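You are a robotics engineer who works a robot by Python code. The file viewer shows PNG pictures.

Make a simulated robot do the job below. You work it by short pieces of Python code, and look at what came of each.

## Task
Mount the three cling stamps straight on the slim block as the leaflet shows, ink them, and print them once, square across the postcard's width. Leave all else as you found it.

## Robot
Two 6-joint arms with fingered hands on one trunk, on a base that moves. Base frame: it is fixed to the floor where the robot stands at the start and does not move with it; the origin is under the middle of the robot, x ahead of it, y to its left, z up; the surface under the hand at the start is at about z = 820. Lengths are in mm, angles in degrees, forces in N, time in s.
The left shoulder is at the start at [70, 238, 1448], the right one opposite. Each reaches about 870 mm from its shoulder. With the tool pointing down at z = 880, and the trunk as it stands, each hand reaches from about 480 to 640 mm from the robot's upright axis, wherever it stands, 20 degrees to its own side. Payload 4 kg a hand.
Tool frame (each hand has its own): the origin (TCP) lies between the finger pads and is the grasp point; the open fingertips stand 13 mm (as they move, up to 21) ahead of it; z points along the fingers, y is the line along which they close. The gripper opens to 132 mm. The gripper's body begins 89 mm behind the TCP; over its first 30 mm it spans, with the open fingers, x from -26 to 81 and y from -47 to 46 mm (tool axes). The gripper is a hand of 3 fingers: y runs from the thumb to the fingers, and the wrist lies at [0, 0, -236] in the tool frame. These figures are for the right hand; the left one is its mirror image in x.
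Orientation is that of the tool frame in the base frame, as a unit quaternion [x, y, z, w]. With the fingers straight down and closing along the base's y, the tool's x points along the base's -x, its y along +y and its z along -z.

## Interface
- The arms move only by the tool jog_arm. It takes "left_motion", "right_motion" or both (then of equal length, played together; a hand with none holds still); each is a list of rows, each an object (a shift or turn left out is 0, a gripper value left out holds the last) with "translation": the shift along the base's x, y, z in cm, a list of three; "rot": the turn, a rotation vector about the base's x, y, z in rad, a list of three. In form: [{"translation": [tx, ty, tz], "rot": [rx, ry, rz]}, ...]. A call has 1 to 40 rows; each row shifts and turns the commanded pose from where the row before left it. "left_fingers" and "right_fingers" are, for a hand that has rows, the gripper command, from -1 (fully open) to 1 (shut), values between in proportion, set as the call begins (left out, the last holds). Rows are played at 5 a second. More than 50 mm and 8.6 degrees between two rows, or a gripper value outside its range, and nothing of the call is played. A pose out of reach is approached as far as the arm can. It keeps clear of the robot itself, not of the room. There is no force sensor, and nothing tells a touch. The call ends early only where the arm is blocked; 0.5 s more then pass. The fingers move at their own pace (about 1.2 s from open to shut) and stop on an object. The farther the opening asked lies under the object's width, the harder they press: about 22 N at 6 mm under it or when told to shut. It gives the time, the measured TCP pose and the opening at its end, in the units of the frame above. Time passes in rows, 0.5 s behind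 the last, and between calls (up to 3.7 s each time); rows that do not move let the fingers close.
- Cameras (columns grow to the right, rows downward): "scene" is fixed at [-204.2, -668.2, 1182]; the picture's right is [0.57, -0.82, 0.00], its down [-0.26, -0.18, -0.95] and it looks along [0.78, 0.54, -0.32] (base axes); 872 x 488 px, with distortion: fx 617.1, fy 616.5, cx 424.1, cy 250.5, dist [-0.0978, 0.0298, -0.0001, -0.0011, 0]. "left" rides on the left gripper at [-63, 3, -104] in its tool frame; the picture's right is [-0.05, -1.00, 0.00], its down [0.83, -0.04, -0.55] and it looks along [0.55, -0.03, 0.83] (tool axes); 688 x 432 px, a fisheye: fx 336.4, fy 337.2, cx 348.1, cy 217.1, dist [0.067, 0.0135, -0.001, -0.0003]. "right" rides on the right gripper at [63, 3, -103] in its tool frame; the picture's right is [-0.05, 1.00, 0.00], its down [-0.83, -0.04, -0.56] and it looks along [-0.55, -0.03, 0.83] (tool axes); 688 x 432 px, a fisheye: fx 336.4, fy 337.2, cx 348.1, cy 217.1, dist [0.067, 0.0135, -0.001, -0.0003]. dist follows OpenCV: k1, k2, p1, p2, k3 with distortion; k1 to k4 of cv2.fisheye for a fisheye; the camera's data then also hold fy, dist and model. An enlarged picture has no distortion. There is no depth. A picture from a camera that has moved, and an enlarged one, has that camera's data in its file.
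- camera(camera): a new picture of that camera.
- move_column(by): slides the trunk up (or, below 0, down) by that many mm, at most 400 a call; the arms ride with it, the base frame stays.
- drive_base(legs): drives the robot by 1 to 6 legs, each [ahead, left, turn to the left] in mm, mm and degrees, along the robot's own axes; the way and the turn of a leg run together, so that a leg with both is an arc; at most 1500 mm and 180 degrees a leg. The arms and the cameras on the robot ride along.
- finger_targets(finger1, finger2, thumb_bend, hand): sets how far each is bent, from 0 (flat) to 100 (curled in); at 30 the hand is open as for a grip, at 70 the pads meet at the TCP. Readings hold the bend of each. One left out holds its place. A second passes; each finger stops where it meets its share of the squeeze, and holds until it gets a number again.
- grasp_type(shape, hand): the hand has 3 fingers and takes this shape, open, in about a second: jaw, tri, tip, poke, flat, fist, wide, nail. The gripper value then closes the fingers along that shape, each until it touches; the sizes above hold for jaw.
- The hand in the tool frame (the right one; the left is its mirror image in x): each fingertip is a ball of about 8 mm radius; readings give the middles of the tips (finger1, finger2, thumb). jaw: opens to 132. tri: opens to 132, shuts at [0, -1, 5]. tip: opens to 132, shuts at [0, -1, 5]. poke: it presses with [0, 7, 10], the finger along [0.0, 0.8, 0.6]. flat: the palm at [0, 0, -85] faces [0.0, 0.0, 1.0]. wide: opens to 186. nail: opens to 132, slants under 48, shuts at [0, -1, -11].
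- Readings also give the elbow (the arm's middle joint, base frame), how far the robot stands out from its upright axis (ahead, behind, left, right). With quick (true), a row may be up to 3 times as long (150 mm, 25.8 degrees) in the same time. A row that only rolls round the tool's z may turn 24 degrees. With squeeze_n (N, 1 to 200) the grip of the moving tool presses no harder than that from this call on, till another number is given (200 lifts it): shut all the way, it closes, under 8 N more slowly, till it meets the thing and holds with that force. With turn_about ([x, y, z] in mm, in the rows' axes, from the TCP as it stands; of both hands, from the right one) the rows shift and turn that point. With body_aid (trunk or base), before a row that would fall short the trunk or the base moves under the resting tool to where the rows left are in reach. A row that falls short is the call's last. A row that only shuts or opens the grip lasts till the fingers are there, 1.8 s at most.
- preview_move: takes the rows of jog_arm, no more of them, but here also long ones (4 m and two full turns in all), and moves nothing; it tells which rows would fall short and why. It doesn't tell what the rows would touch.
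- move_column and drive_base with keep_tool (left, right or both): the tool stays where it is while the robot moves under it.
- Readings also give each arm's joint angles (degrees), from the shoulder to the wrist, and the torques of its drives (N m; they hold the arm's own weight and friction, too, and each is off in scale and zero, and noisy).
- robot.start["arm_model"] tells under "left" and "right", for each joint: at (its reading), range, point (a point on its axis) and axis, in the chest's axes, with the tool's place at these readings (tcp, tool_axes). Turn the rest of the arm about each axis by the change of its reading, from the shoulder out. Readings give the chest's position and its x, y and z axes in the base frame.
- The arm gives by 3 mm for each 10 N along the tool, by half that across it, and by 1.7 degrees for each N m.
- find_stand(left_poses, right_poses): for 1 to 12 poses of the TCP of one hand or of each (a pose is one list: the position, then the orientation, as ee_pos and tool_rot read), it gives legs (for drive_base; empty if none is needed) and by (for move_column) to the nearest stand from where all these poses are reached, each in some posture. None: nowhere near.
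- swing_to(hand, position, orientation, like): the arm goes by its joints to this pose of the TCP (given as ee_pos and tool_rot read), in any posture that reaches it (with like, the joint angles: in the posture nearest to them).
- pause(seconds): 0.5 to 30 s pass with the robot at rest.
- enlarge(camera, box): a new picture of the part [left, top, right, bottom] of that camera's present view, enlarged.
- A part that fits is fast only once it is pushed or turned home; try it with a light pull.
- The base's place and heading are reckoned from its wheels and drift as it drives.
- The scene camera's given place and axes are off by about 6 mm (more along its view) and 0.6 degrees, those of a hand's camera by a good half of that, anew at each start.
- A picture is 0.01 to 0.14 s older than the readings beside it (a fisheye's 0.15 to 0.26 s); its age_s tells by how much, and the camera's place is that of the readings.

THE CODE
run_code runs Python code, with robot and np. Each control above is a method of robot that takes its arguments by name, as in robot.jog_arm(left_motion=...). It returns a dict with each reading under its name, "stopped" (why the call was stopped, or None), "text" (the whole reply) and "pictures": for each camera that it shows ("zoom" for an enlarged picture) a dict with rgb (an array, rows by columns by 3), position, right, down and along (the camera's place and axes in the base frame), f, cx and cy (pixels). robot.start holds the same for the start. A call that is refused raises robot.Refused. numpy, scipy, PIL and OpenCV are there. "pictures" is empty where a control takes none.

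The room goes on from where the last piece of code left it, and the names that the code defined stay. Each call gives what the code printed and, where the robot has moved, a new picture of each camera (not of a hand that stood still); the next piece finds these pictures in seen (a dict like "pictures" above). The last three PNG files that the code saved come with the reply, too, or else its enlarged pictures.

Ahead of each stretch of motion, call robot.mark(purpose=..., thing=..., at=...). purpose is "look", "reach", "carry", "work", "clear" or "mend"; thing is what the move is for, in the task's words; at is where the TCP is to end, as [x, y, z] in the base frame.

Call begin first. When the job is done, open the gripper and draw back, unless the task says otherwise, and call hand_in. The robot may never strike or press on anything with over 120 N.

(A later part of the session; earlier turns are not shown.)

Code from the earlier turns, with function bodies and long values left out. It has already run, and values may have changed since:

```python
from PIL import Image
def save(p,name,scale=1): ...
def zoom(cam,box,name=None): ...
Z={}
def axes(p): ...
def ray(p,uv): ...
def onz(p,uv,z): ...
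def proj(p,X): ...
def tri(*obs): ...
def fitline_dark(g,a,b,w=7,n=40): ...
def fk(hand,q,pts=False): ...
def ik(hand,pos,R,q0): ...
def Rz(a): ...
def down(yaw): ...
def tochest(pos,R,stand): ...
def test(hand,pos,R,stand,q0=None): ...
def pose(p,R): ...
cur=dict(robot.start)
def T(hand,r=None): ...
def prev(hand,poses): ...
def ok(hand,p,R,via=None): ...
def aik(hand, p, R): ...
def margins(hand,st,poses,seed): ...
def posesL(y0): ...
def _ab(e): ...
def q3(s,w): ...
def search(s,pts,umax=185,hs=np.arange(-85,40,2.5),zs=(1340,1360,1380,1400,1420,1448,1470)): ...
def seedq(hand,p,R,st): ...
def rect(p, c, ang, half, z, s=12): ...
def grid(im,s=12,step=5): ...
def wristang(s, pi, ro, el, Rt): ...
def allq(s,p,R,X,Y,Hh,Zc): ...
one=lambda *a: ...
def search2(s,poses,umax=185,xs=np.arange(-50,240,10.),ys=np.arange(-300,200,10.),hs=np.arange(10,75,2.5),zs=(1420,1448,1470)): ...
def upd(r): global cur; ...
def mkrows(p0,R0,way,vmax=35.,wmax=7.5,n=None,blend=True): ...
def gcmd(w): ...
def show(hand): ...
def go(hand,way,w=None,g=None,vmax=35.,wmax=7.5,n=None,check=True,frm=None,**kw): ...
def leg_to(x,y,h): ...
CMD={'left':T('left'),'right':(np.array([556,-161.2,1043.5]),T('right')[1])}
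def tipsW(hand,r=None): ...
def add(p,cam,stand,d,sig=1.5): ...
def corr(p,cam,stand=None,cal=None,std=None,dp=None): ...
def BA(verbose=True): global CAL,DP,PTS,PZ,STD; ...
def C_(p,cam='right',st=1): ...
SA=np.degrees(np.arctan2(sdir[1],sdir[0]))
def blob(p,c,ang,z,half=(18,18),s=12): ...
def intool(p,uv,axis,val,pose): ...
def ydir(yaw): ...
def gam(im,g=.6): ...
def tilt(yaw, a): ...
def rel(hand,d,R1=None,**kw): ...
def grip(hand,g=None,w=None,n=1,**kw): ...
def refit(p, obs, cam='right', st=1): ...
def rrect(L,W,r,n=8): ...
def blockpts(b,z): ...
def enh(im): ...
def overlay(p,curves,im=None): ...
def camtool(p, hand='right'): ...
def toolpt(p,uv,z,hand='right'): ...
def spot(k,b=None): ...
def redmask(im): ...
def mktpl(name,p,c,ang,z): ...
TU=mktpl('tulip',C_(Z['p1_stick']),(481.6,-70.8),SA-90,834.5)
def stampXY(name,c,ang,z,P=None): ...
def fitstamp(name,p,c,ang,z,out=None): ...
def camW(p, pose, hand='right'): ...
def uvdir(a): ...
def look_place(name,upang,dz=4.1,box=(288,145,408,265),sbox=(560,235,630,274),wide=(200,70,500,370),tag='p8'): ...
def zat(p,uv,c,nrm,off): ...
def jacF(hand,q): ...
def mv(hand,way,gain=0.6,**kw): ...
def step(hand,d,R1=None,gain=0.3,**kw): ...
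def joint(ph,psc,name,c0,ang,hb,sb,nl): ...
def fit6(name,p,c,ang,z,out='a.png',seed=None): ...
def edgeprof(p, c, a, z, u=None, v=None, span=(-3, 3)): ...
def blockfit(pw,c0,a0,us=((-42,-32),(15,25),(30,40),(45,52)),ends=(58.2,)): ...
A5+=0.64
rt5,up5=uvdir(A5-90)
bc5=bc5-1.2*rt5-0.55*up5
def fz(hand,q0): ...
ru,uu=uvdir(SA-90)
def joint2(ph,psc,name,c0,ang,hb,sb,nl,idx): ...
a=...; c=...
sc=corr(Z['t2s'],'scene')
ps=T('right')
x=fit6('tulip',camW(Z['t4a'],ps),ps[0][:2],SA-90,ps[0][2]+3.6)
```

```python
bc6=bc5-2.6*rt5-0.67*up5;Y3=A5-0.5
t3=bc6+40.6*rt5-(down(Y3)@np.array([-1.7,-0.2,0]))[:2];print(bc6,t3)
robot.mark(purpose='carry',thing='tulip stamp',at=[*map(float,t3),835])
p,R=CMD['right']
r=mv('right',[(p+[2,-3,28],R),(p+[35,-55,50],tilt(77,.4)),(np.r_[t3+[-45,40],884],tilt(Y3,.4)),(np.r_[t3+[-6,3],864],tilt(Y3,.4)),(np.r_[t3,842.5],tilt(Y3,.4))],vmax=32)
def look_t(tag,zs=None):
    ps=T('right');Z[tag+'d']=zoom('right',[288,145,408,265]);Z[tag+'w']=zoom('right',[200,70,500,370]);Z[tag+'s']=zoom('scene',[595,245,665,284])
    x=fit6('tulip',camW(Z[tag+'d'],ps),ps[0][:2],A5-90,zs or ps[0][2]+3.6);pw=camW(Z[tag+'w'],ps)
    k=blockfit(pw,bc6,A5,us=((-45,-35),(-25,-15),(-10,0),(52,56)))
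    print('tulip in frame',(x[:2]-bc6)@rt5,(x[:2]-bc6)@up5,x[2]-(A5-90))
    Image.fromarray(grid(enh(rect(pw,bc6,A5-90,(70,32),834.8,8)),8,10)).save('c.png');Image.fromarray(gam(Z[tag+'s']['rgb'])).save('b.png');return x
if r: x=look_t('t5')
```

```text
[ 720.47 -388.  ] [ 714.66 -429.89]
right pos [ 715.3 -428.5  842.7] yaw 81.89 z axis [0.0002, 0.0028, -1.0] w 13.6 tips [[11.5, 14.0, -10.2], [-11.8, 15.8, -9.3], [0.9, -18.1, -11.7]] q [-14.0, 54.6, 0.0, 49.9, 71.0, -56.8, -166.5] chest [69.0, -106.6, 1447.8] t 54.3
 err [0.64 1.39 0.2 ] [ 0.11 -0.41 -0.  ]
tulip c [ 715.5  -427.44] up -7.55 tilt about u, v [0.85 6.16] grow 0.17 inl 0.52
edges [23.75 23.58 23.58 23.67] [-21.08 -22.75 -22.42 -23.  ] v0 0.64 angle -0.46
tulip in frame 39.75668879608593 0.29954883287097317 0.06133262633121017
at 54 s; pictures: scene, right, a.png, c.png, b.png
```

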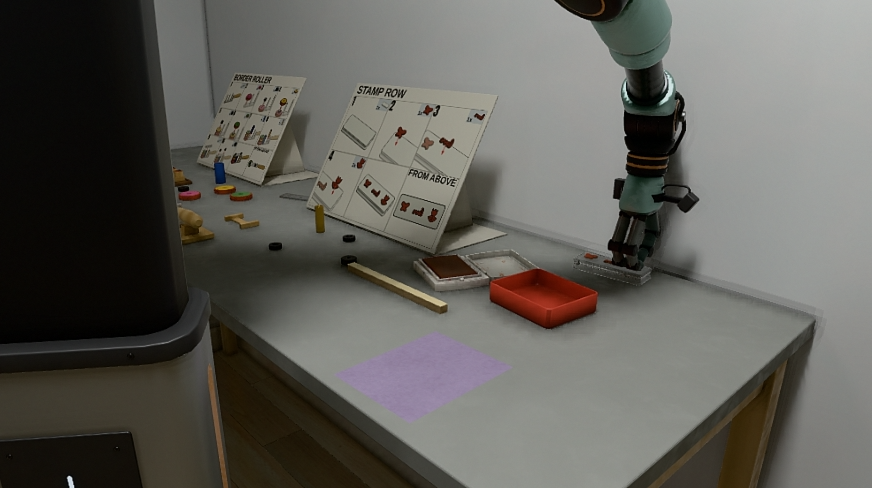

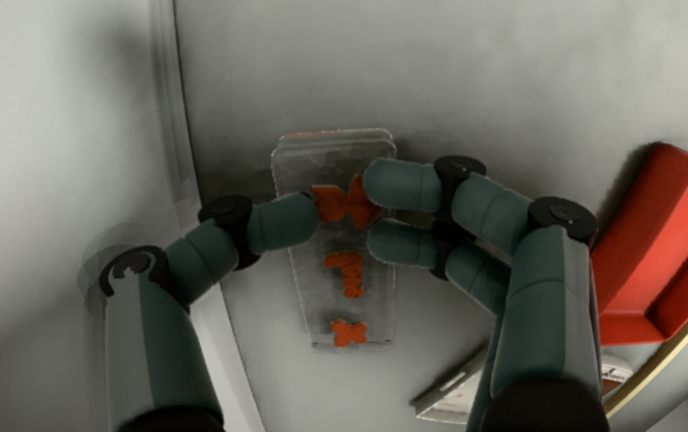

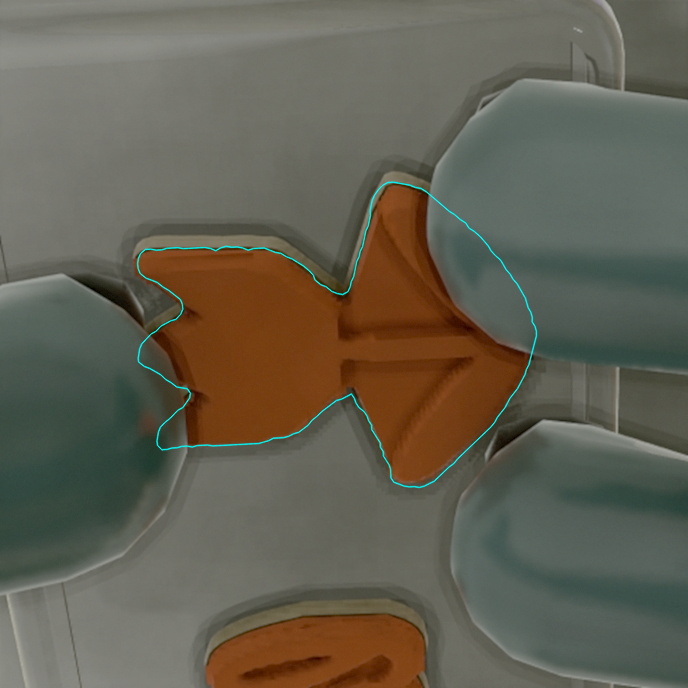

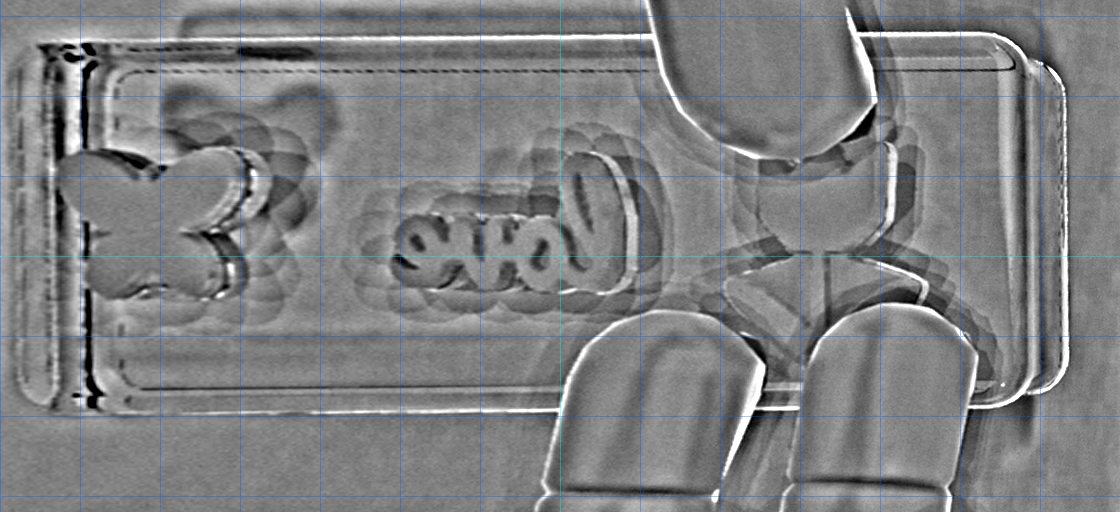

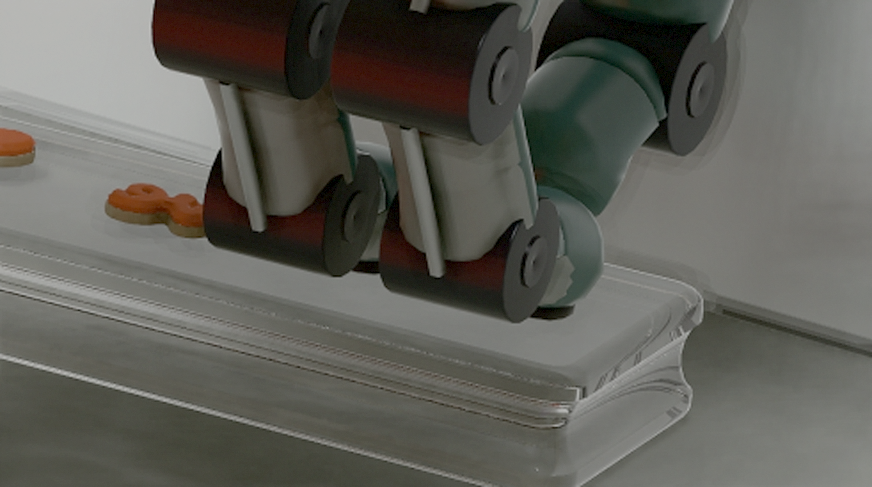

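```python
def blockfit(pw,c0,a0,us,hw=23):
    U=[np.mean(u) for u in us];hi=[edgeprof(pw,c0,a0,834.8,u,hw,(-1.3,1.8)) for u in us];lo=[edgeprof(pw,c0,a0,834.8,u,-hw,(-1.8,1.0)) for u in us]
    k=np.polyfit(U,(np.array(hi)+lo)/2,1);print('edges',np.array(hi),np.array(lo),'v0',round(k[1],2),'angle',round(np.degrees(k[0]),2));return k
ps=T('right');pw=camW(Z['t5w'],ps)
bc6=bc6+4.2*up5;k=blockfit(pw,bc6,A5,((-42,-32),(-28,-18),(-15,-5),(50,53)))
sc=corr(Z['t5s'],'scene')
nb_=[onz(sc,uv,820.6) for uv in [(0,353),(400,460)]];print('near bottom v',[(q[:2]-bc6)@up5 for q in nb_])
vsh=np.mean([(q[:2]-bc6)@up5 for q in nb_])+22.2;cs=bc6+vsh*up5;print('scene-frame shift',vsh)
print('far top z',[zat(sc,uv,cs,up5,22) for uv in [(610,264),(680,283)]])
vt=(x[:2]-bc6)@up5-k[1]-k[0]*40;print('tulip v',vt)
print('f1 nail z',zat(sc,(552,320),cs,up5,vt-14.7-4.2),'f2',zat(sc,(362,274),cs,up5,vt-16-4.2))
```

```text
edges [22.92 23.08 23.17 23.67] [-23.67 -23.58 -23.5  -23.  ] v0 -0.08 angle 0.46
near bottom v [np.float64(-22.660294781168634), np.float64(-22.841585679616365)]
scene-frame shift -0.5509402303925022
far top z [np.float64(836.8357552612847), np.float64(836.5754156621238)]
tulip v -4.14111831301801
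f1 nail z 844.6006616113207 f2 844.900171339079
at 54 s; pictures: none, as the robot has not moved
```

```python
p,R=CMD['right'];d2=-1.5*rt5+4.0*up5;R1=Rz(0.4)@R
r=mv('right',[(p+np.r_[d2,-1.5],R1),(p+np.r_[d2,-3.5],R1)],n=3,gain=.2)
A5+=0.4;rt5,up5=uvdir(A5-90)
if r: x=look_t('t6')
```

```text
right pos [ 719.1 -428.5  838.1] yaw 82.46 z axis [-0.0056, 0.0004, -1.0] w 13.6 tips [[11.5, 14.0, -10.2], [-11.8, 15.8, -9.3], [0.9, -18.1, -11.7]] q [-11.3, 53.5, 0.0, 47.1, 69.6, -57.4, -168.6] chest [69.1, -106.5, 1447.8] t 55.3
 err [-0.11 -0.4  -1.02] [-0.1   0.17  0.17]
tulip c [ 719.32 -427.43] up -6.98 tilt about u, v [0.43 6.07] grow 0.17 inl 0.53
edges [23.42 23.42 23.5  23.67] [-22.33 -22.33 -22.25 -22.17] v0 0.62 angle 0.14
tulip in frame 39.236323159830526 -0.3946364255798586 0.23141231597206868
at 55 s; pictures: scene, right, a.png, c.png, b.png
```

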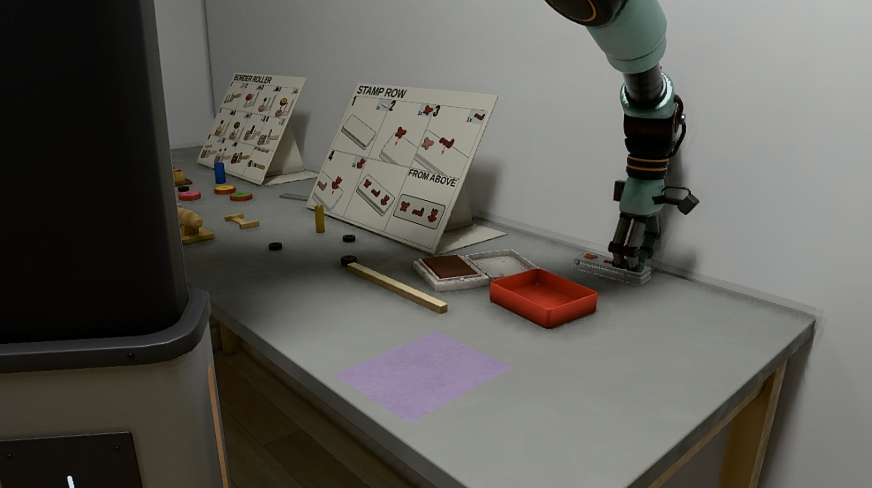

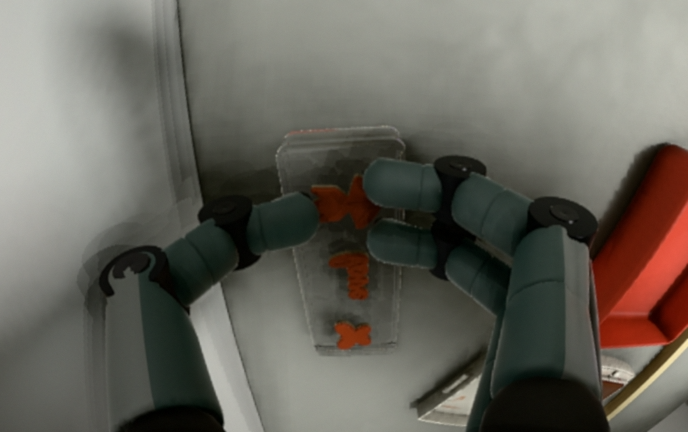

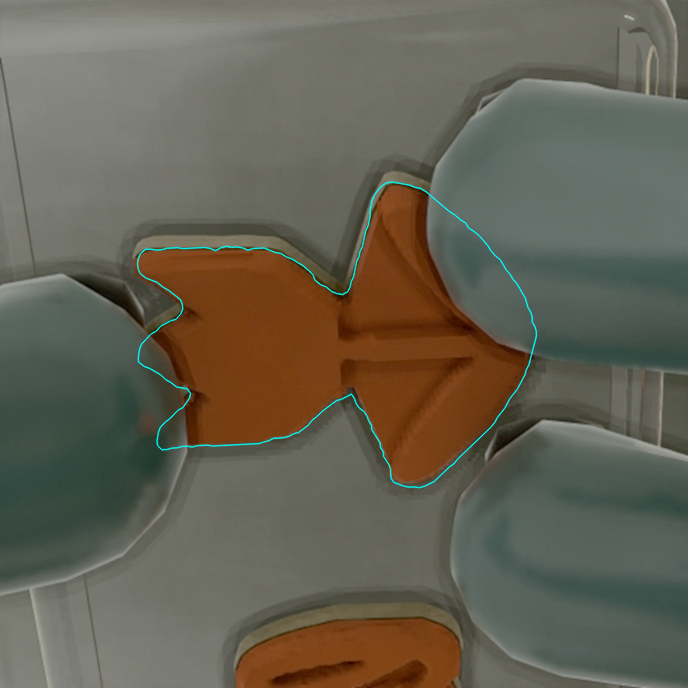

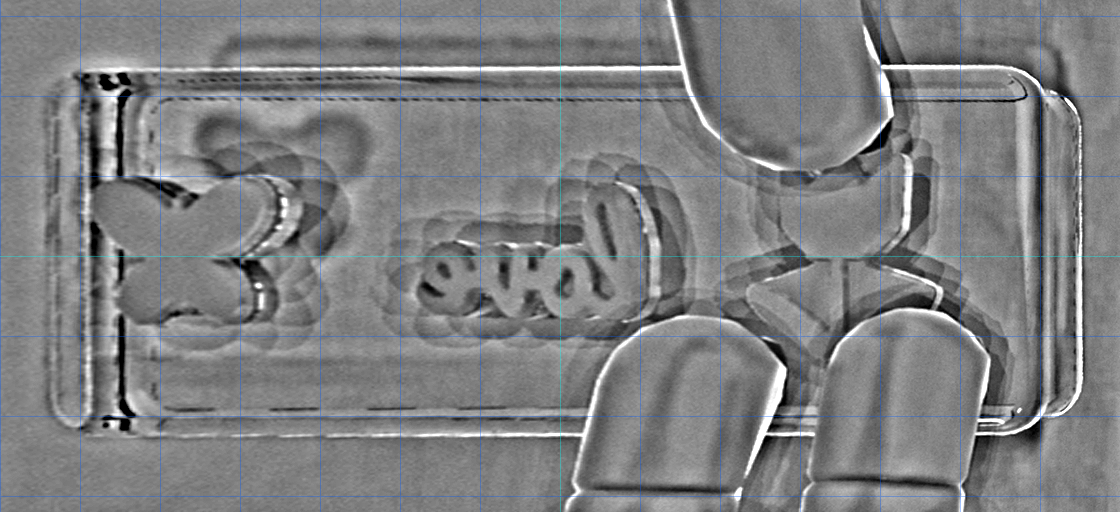

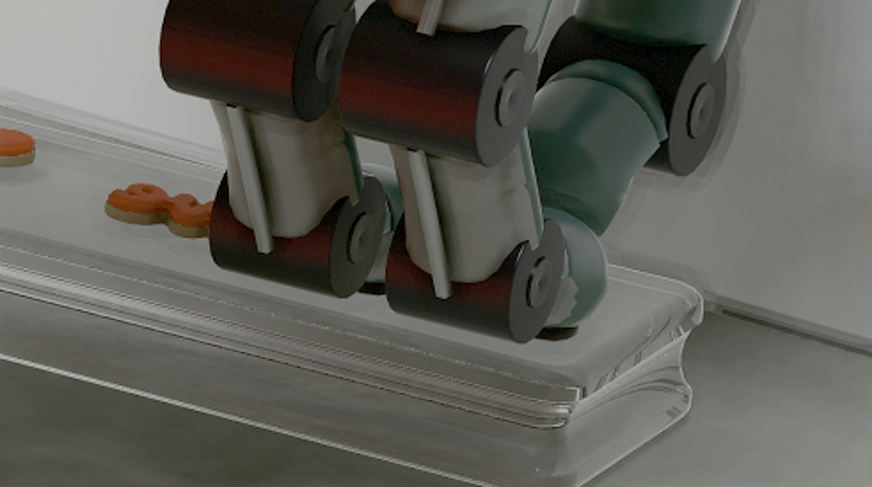

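```python
p,R=CMD['right'];d2=0.4*rt5+1.0*up5
r=mv('right',[(p+np.r_[d2,-0.6],R),(p+np.r_[d2,-3.2],R)],n=3,gain=.1)
if r: x=look_t('t7',838.4)
```

```text
right pos [ 719.9 -429.3  837. ] yaw 82.46 z axis [-0.0028, 0.0002, -1.0] w 13.2 tips [[11.5, 14.0, -10.2], [-13.0, 15.1, -10.9], [0.9, -18.1, -11.7]] q [-10.1, 53.1, 0.0, 45.7, 69.1, -57.5, -169.6] chest [68.5, -107.0, 1448.2] t 56.1
 err [-0.23 -0.6   1.28] [-0.09 -0.02  0.14]
tulip c [ 720.26 -426.76] up -6.75 tilt about u, v [-0.06  8.71] grow 0.16 inl 0.51
edges [22.83 22.92 23.   23.25] [-22.75 -22.75 -22.67 -22.5 ] v0 0.18 angle 0.21
tulip in frame 38.45093102707296 0.45297435441422446 0.46432090784799307
at 56 s; pictures: scene, a.png, c.png, b.png
```

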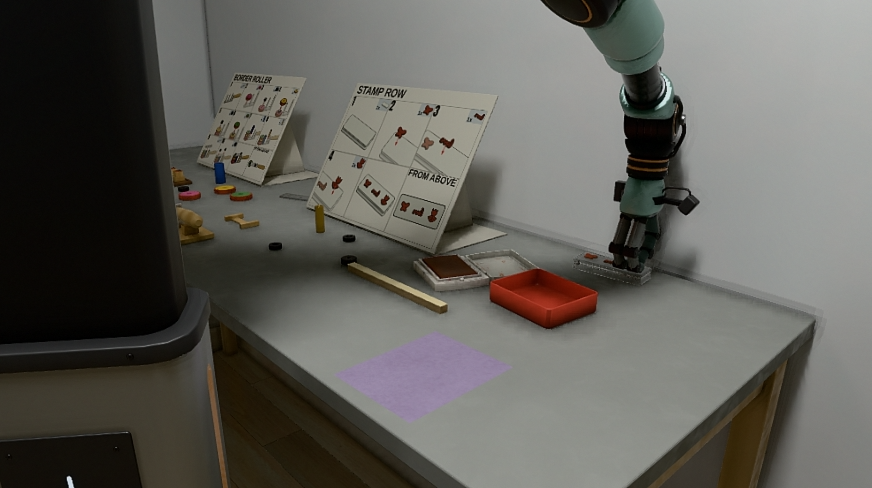

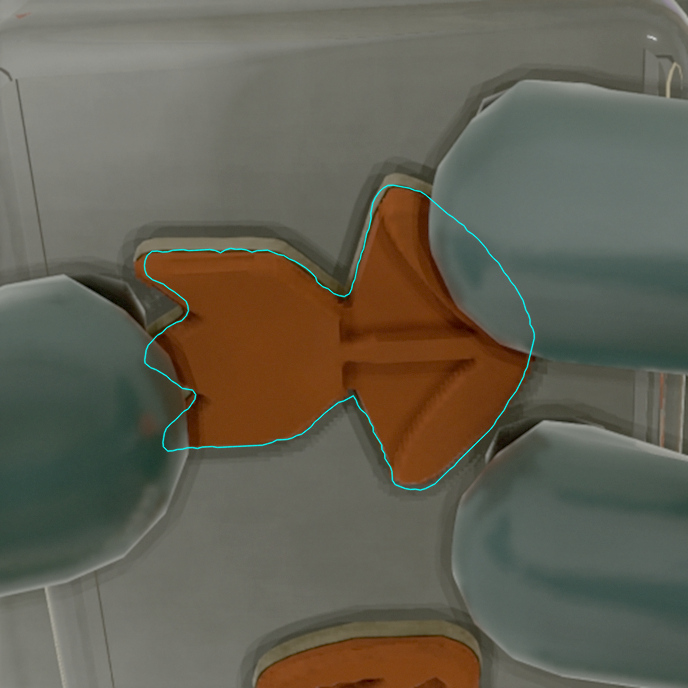

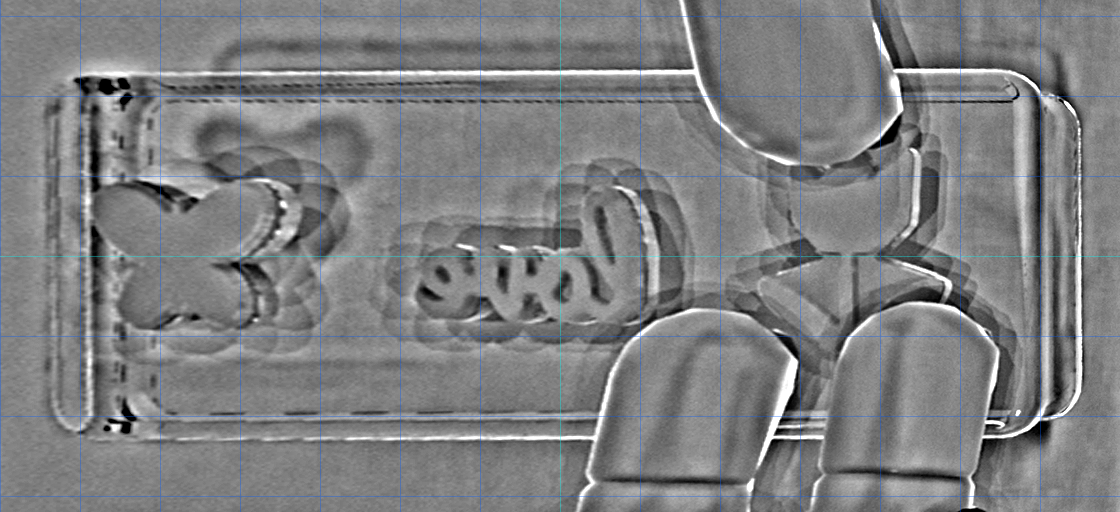

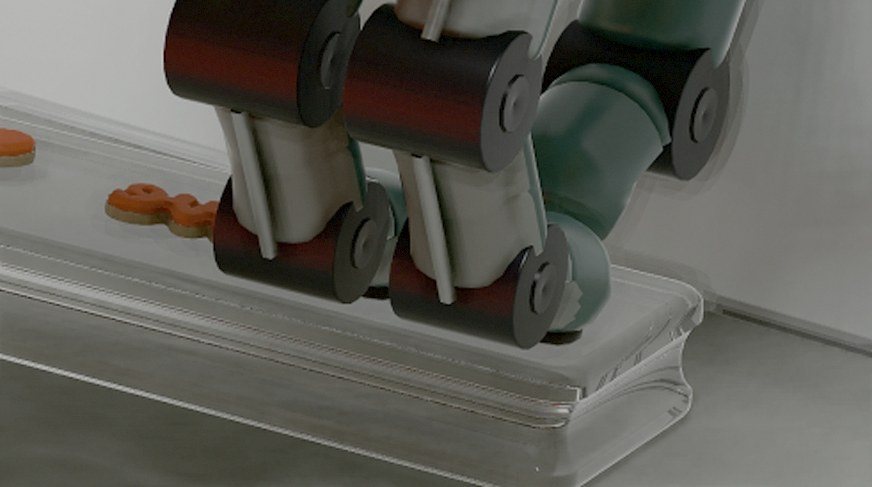

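```python
robot.mark(purpose='clear',thing='tulip stamp',at=[720,-429,837])
r=grip('right',w=20.5,n=2)
ct_=x[:2]+1.3*rt5-0.5*up5
tp=ct_+16.5*ydir(Y3)
robot.mark(purpose='work',thing='press the tulip stamp on the block',at=[*map(float,tp),836])
p,R=CMD['right']
r=mv('right',[(p+[0,0,8.5],R),(np.r_[tp,845.5],tilt(Y3,1.3))],n=4)
ps=T('right');Z['t8d']=zoom('right',[250,130,390,270]);Z['t8s']=zoom('scene',[595,245,665,284])
x8=fit6('tulip',camW(Z['t8d'],ps),ct_,A5-90,838.4);Image.fromarray(gam(Z['t8s']['rgb'])).save('b.png')
```

```text
right pos [ 719.1 -428.6  835.5] yaw 82.46 z axis [-0.0043, -0.0011, -1.0] w 20.6 tips [[12.1, 17.3, -11.0], [-12.5, 18.3, -10.8], [0.9, -20.9, -11.5]] q [-10.0, 52.9, 0.0, 45.6, 69.0, -57.5, -169.6] chest [69.8, -106.3, 1447.9] t 57.4
right pos [ 703.  -426.3  844.1] yaw 81.89 z axis [-0.0209, 0.0057, -0.9998] w 21.1 tips [[12.3, 19.1, -10.9], [-12.5, 18.3, -10.8], [0.3, -19.6, -11.9]] q [-18.1, 55.9, 0.0, 54.2, 72.9, -56.8, -163.7] chest [69.6, -106.7, 1447.9] t 58.6
 err [-0.27 -0.64 -1.4 ] [ 0.15 -0.09 -0.01]
tulip c [ 719.35 -426.8 ] up -6.44 tilt about u, v [-1.65  3.49] grow 0.1 inl 0.46
at 59 s; pictures: scene, right, a.png, b.png
```

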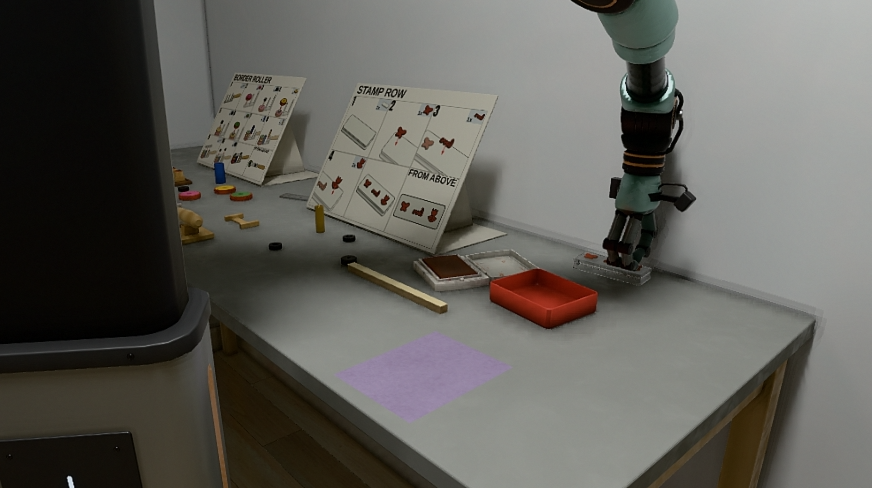

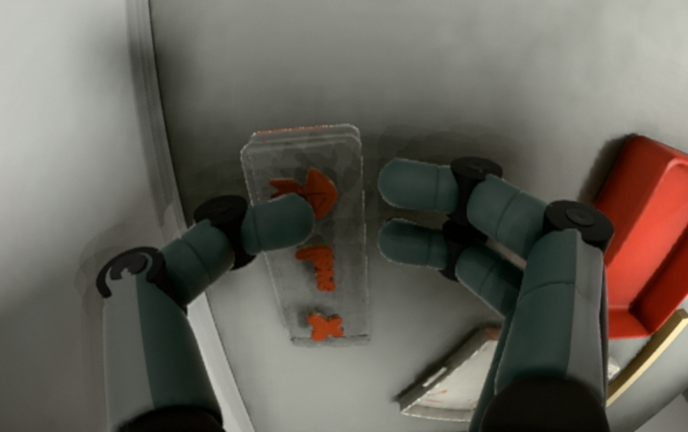

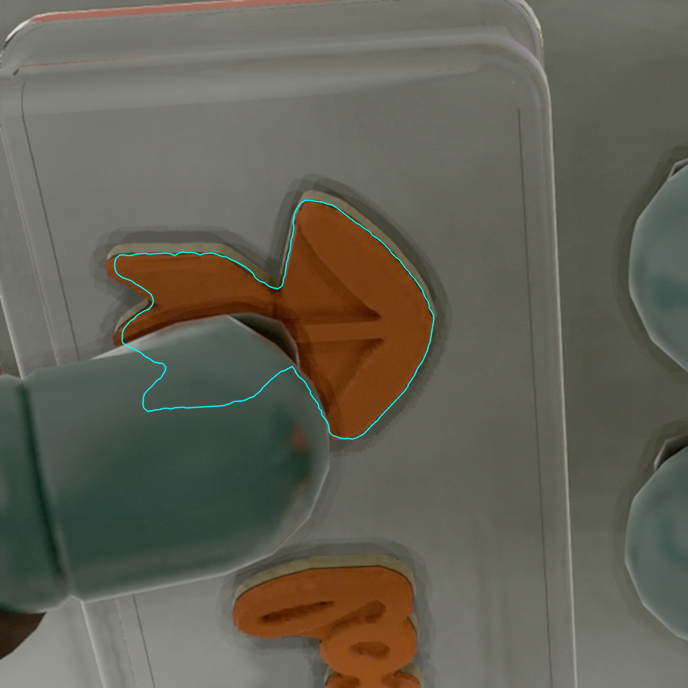

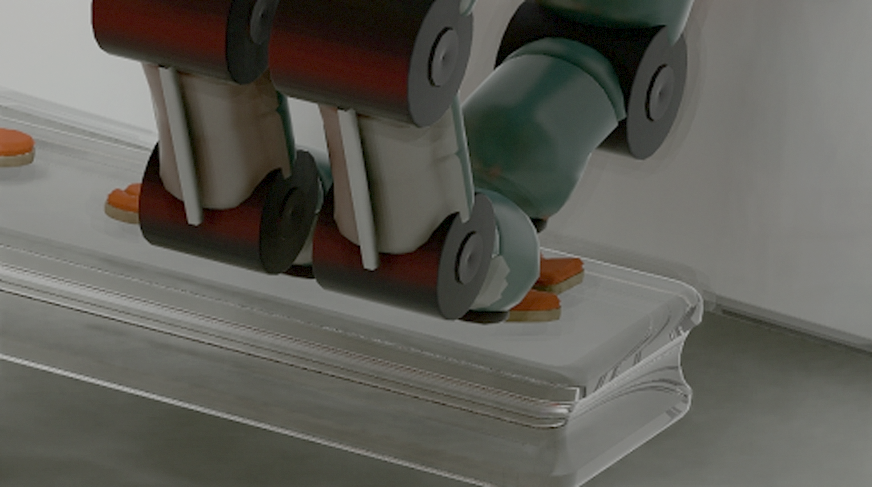

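```python
q0=np.array(cur['right_joint torques'])
r=step('right',np.r_[-1.0*up5,-13.0],n=6,gain=0,squeeze_n=200);print('force',fz('right',q0))
Z['t9s']=zoom('scene',[595,245,665,284]);Image.fromarray(gam(Z['t9s']['rgb'])).save('b.png')
Z['t9d']=zoom('right',[250,130,390,270]);Image.fromarray(gam(Z['t9d']['rgb'])).save('a.png')
```

```text
right pos [ 703.7 -424.7  835.3] yaw 81.97 z axis [-0.0124, 0.0051, -0.9999] w 21.9 tips [[12.3, 19.1, -10.9], [-12.5, 18.3, -10.8], [-0.1, -17.6, -14.2]] q [-15.0, 53.9, 0.0, 50.7, 71.0, -56.6, -166.1] chest [67.1, -106.4, 1447.6] t 60.2
 err [1.59 1.22 3.64] [ 0.02 -0.52  0.08]
force 10.44031895138979
at 60 s; pictures: scene, right, b.png, a.png
```

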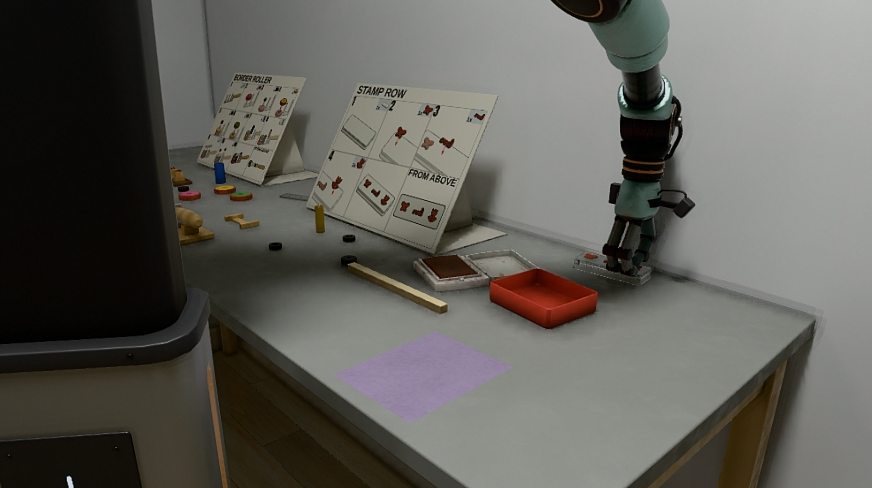

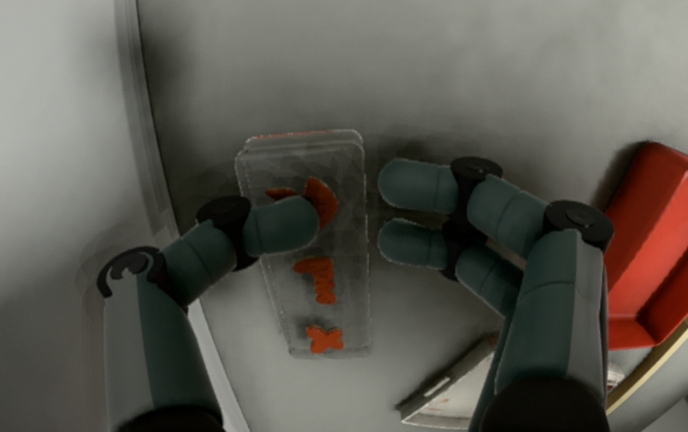

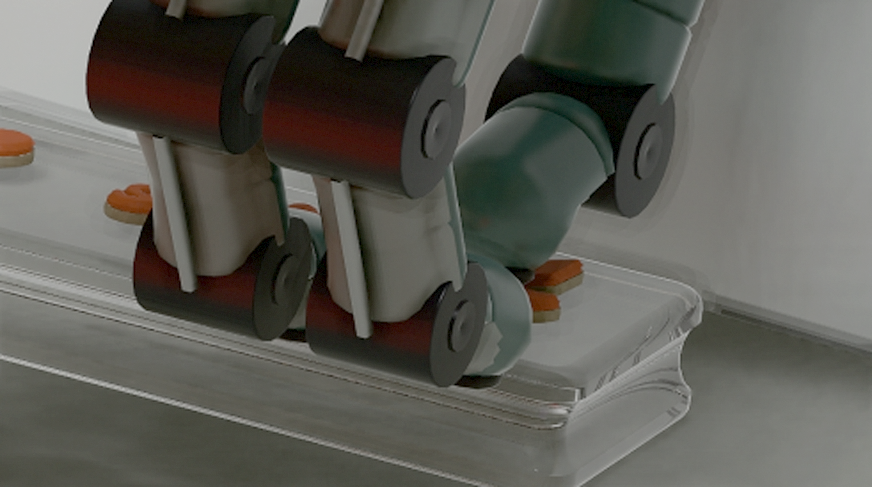

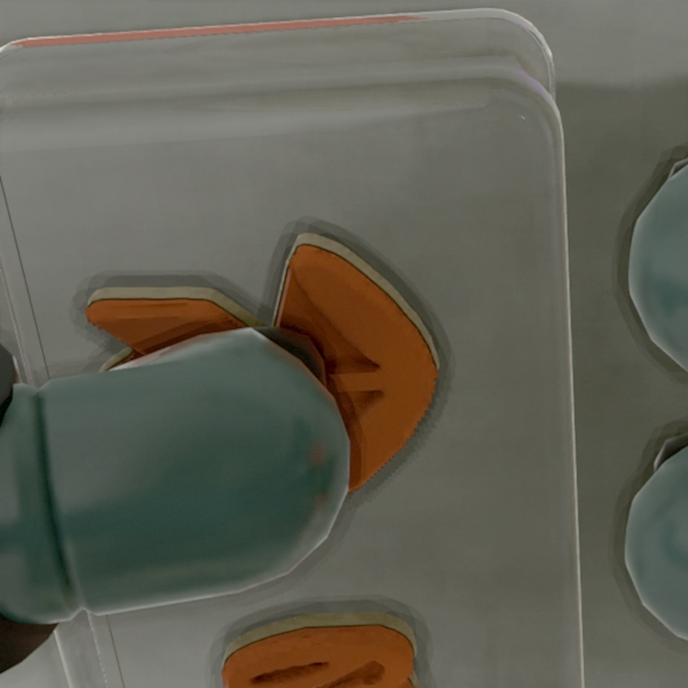

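```python
p,R=CMD['right']
rows=[{'translation':[0,0,-0.15]},{}]+mkrows(p+[0,0,-1.5],R,[(p+[0,0,18],R),(p+np.r_[-12*up5,42],R)],vmax=16)
r=upd(robot.jog_arm(right_motion=rows));CMD['right']=(p+np.r_[-12*up5,42],R);show('right')
bcp=bc6-0.6*rt5+0.2*up5;YK=A5-90
robot.mark(purpose='reach',thing='slim block',at=[*map(float,bcp),835.5])
r=mv('right',[(np.r_[bcp-28*up5+12*rt5,885],down(30)),(np.r_[bcp-6*up5,875],down(YK)),(np.r_[bcp,860],down(YK))],g=-1,wmax=8)
ps=T('right');Z['b1w']=zoom('right',[150,20,550,420]);pw=camW(Z['b1w'],ps)
Image.fromarray(grid(enh(rect(pw,bcp,A5-90,(85,35),834.8,7)),7,10)).save('c.png')
Image.fromarray(grid(gam(rect(pw,bcp,A5-90,(85,35),838.4,7)),7,10)).save('a.png')
Z['b1s']=zoom('scene',[555,225,675,295]);Image.fromarray(gam(Z['b1s']['rgb'])).save('b.png')
```

```text
right pos [ 692.1 -424.3  873.6] yaw 81.81 z axis [-0.0224, 0.0044, -0.9997] w 21.2 tips [[12.3, 19.1, -10.9], [-12.5, 18.3, -10.8], [-0.3, -19.2, -10.7]] q [-30.4, 63.7, 0.0, 65.6, 80.6, -52.8, -156.1] chest [70.0, -106.7, 1448.0] t 62.0
right pos [ 725.9 -388.8  859.2] yaw -7.34 z axis [-0.0039, 0.0023, -1.0] w 131.6 tips [[12.4, 73.2, 5.7], [-12.5, 74.0, 4.9], [0.1, -74.9, 3.1]] q [-13.9, 55.4, 0.0, 57.8, 67.3, -60.2, -68.7] chest [70.1, -106.2, 1448.1] t 65.2
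 err [ 0.99 -0.82 -0.8 ] [ 0.13  0.22 -0.13]
at 65 s; pictures: scene, right, c.png, a.png, b.png
```

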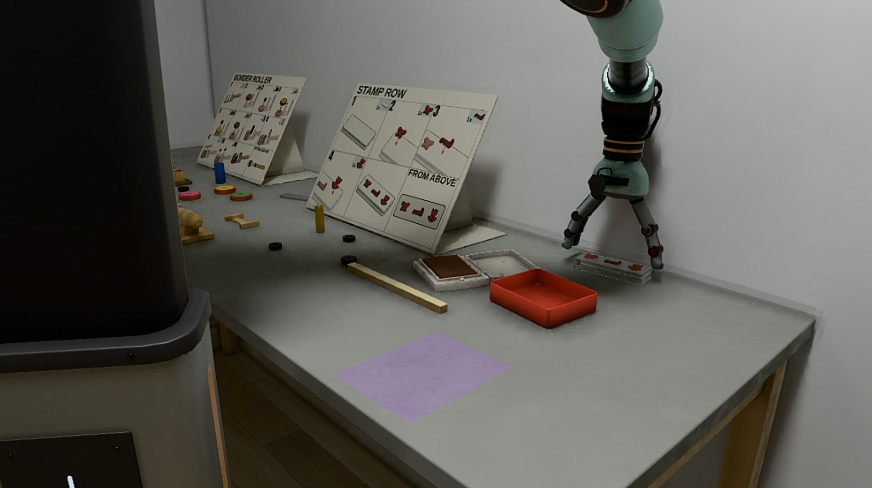

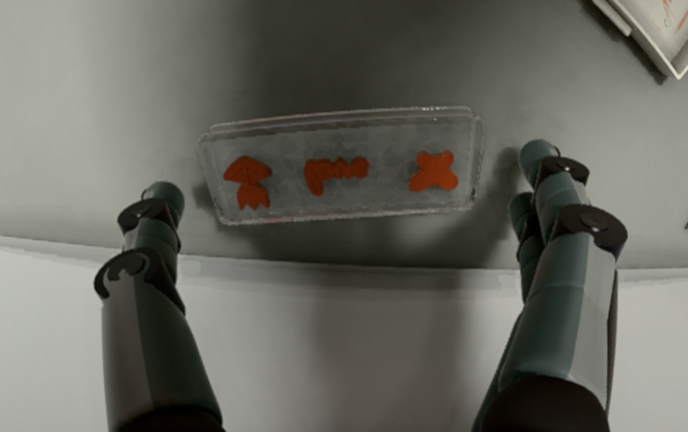

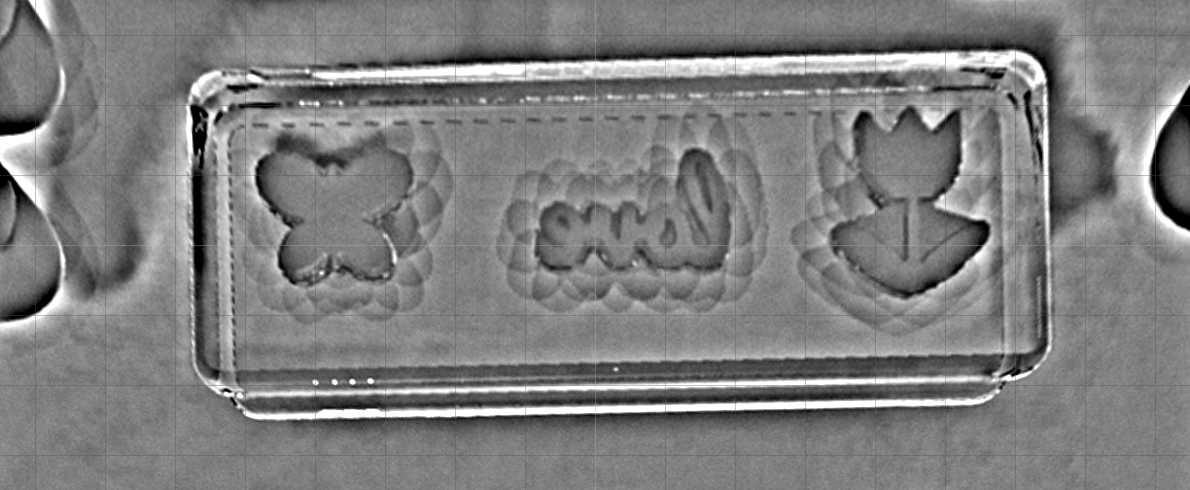

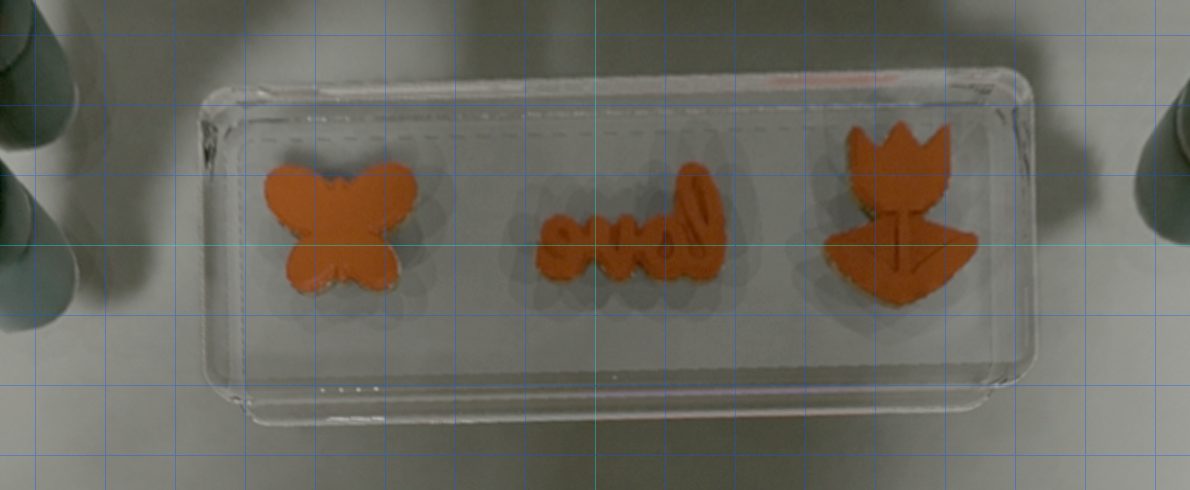

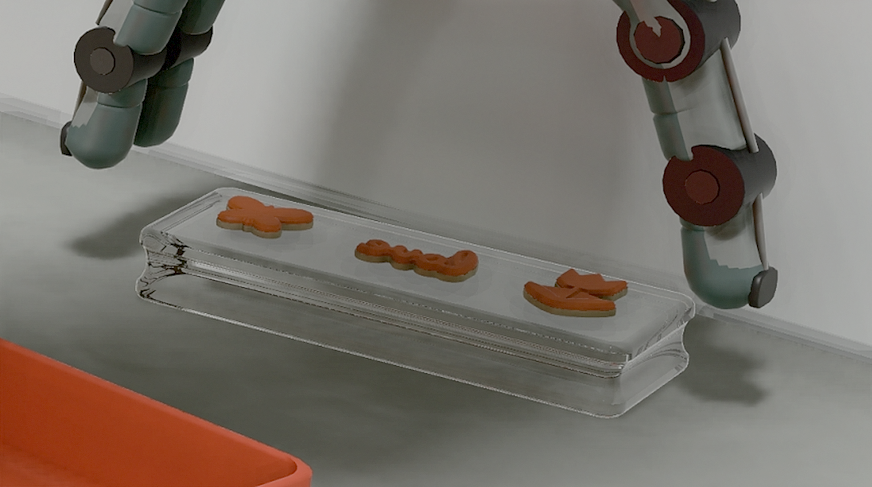

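```python
BLK0=dict(c=bcp+3.6*rt5+3.3*up5,a=A5+1.5);print(BLK0)
p=T('right')[0];d2=3.0*rt5+2.2*up5;pc=CMD['right'][0];R1=down(YK+1.5)
r=mv('right',[(np.r_[pc[:2]+d2,853],R1),(np.r_[pc[:2]+d2,835.6],R1)],vmax=9,gain=.3)
Z['b2s']=zoom('scene',[555,225,675,295]);Image.fromarray(gam(Z['b2s']['rgb'])).save('b.png')
```

```text
{'c': array([ 727.73, -391.97]), 'a': 84.29}
right pos [ 727.  -391.8  836.1] yaw -6.07 z axis [-0.0059, 0.0023, -1.0] w 131.6 tips [[12.4, 73.2, 5.7], [-12.5, 74.0, 4.9], [0.1, -74.9, 3.1]] q [-7.8, 51.2, 0.0, 49.5, 63.7, -59.7, -75.6] chest [69.9, -106.2, 1448.1] t 66.4
 err [-0.31 -0.07  0.5 ] [ 0.13  0.34 -0.36]
at 66 s; pictures: scene, right, b.png
```

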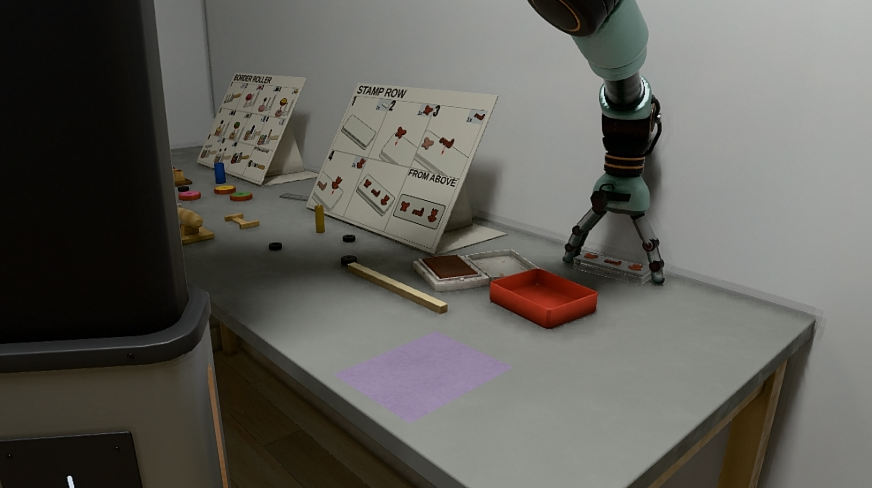

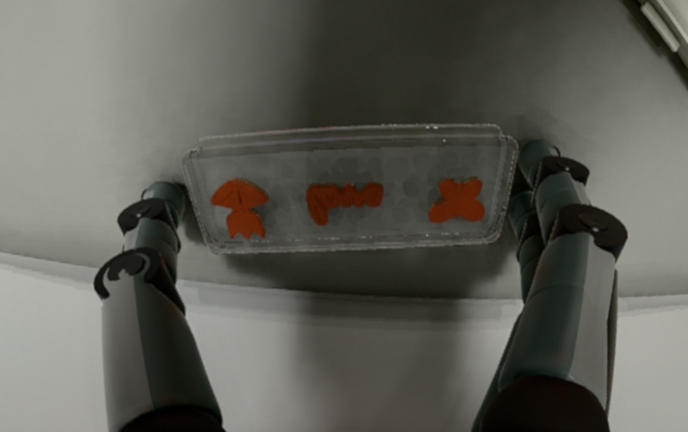

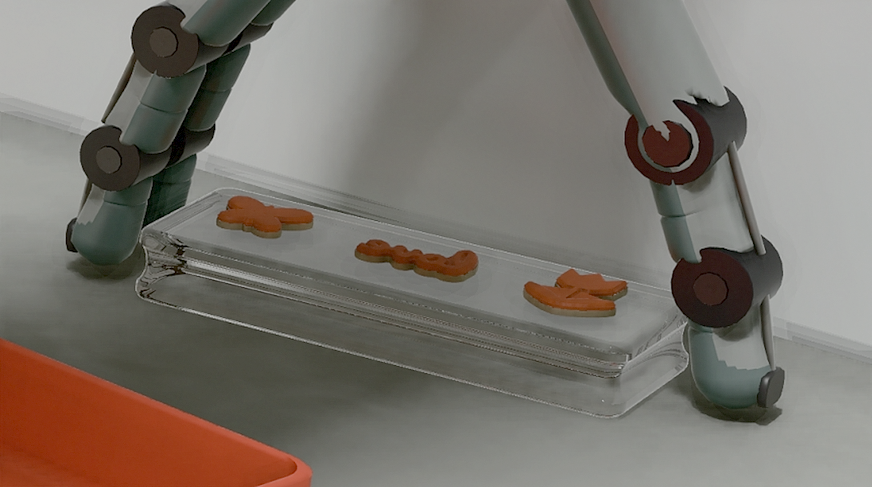

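```python
r=grip('right',g=1,squeeze_n=20);PICK=(CMD['right'][0].copy(),CMD['right'][1].copy())
robot.mark(purpose='carry',thing='slim block',at=[715,-390,865])
p,R=CMD['right']
r=mv('right',[(p+[0,0,14],R),(p+[-12,2,32],R)],n=4,gain=.3)
Z['b3s']=zoom('scene',[555,210,675,280]);Image.fromarray(gam(Z['b3s']['rgb'])).save('b.png')
Z['b3w']=zoom('right',[150,20,550,420])
```

```text
right pos [ 726.3 -392.3  836. ] yaw -6.07 z axis [-0.004, 0.0002, -1.0] w 115.1 tips [[11.5, 63.3, 5.3], [-12.2, 63.8, 5.4], [0.5, -67.6, 4.6]] q [-7.7, 51.2, 0.0, 49.5, 63.6, -59.7, -75.6] chest [69.9, -106.4, 1448.1] t 67.5
right pos [ 715.  -389.1  868.1] yaw -6.07 z axis [-0.0039, 0.0022, -1.0] w 113.5 tips [[11.5, 63.3, 5.3], [-12.2, 63.8, 5.4], [0.5, -67.6, 4.6]] q [-19.9, 58.5, 0.0, 63.5, 70.3, -58.4, -66.1] chest [70.1, -106.5, 1448.1] t 68.8
 err [-0.22  0.65  0.35] [ 0.09  0.12 -0.25]
at 69 s; pictures: scene, right, b.png
```

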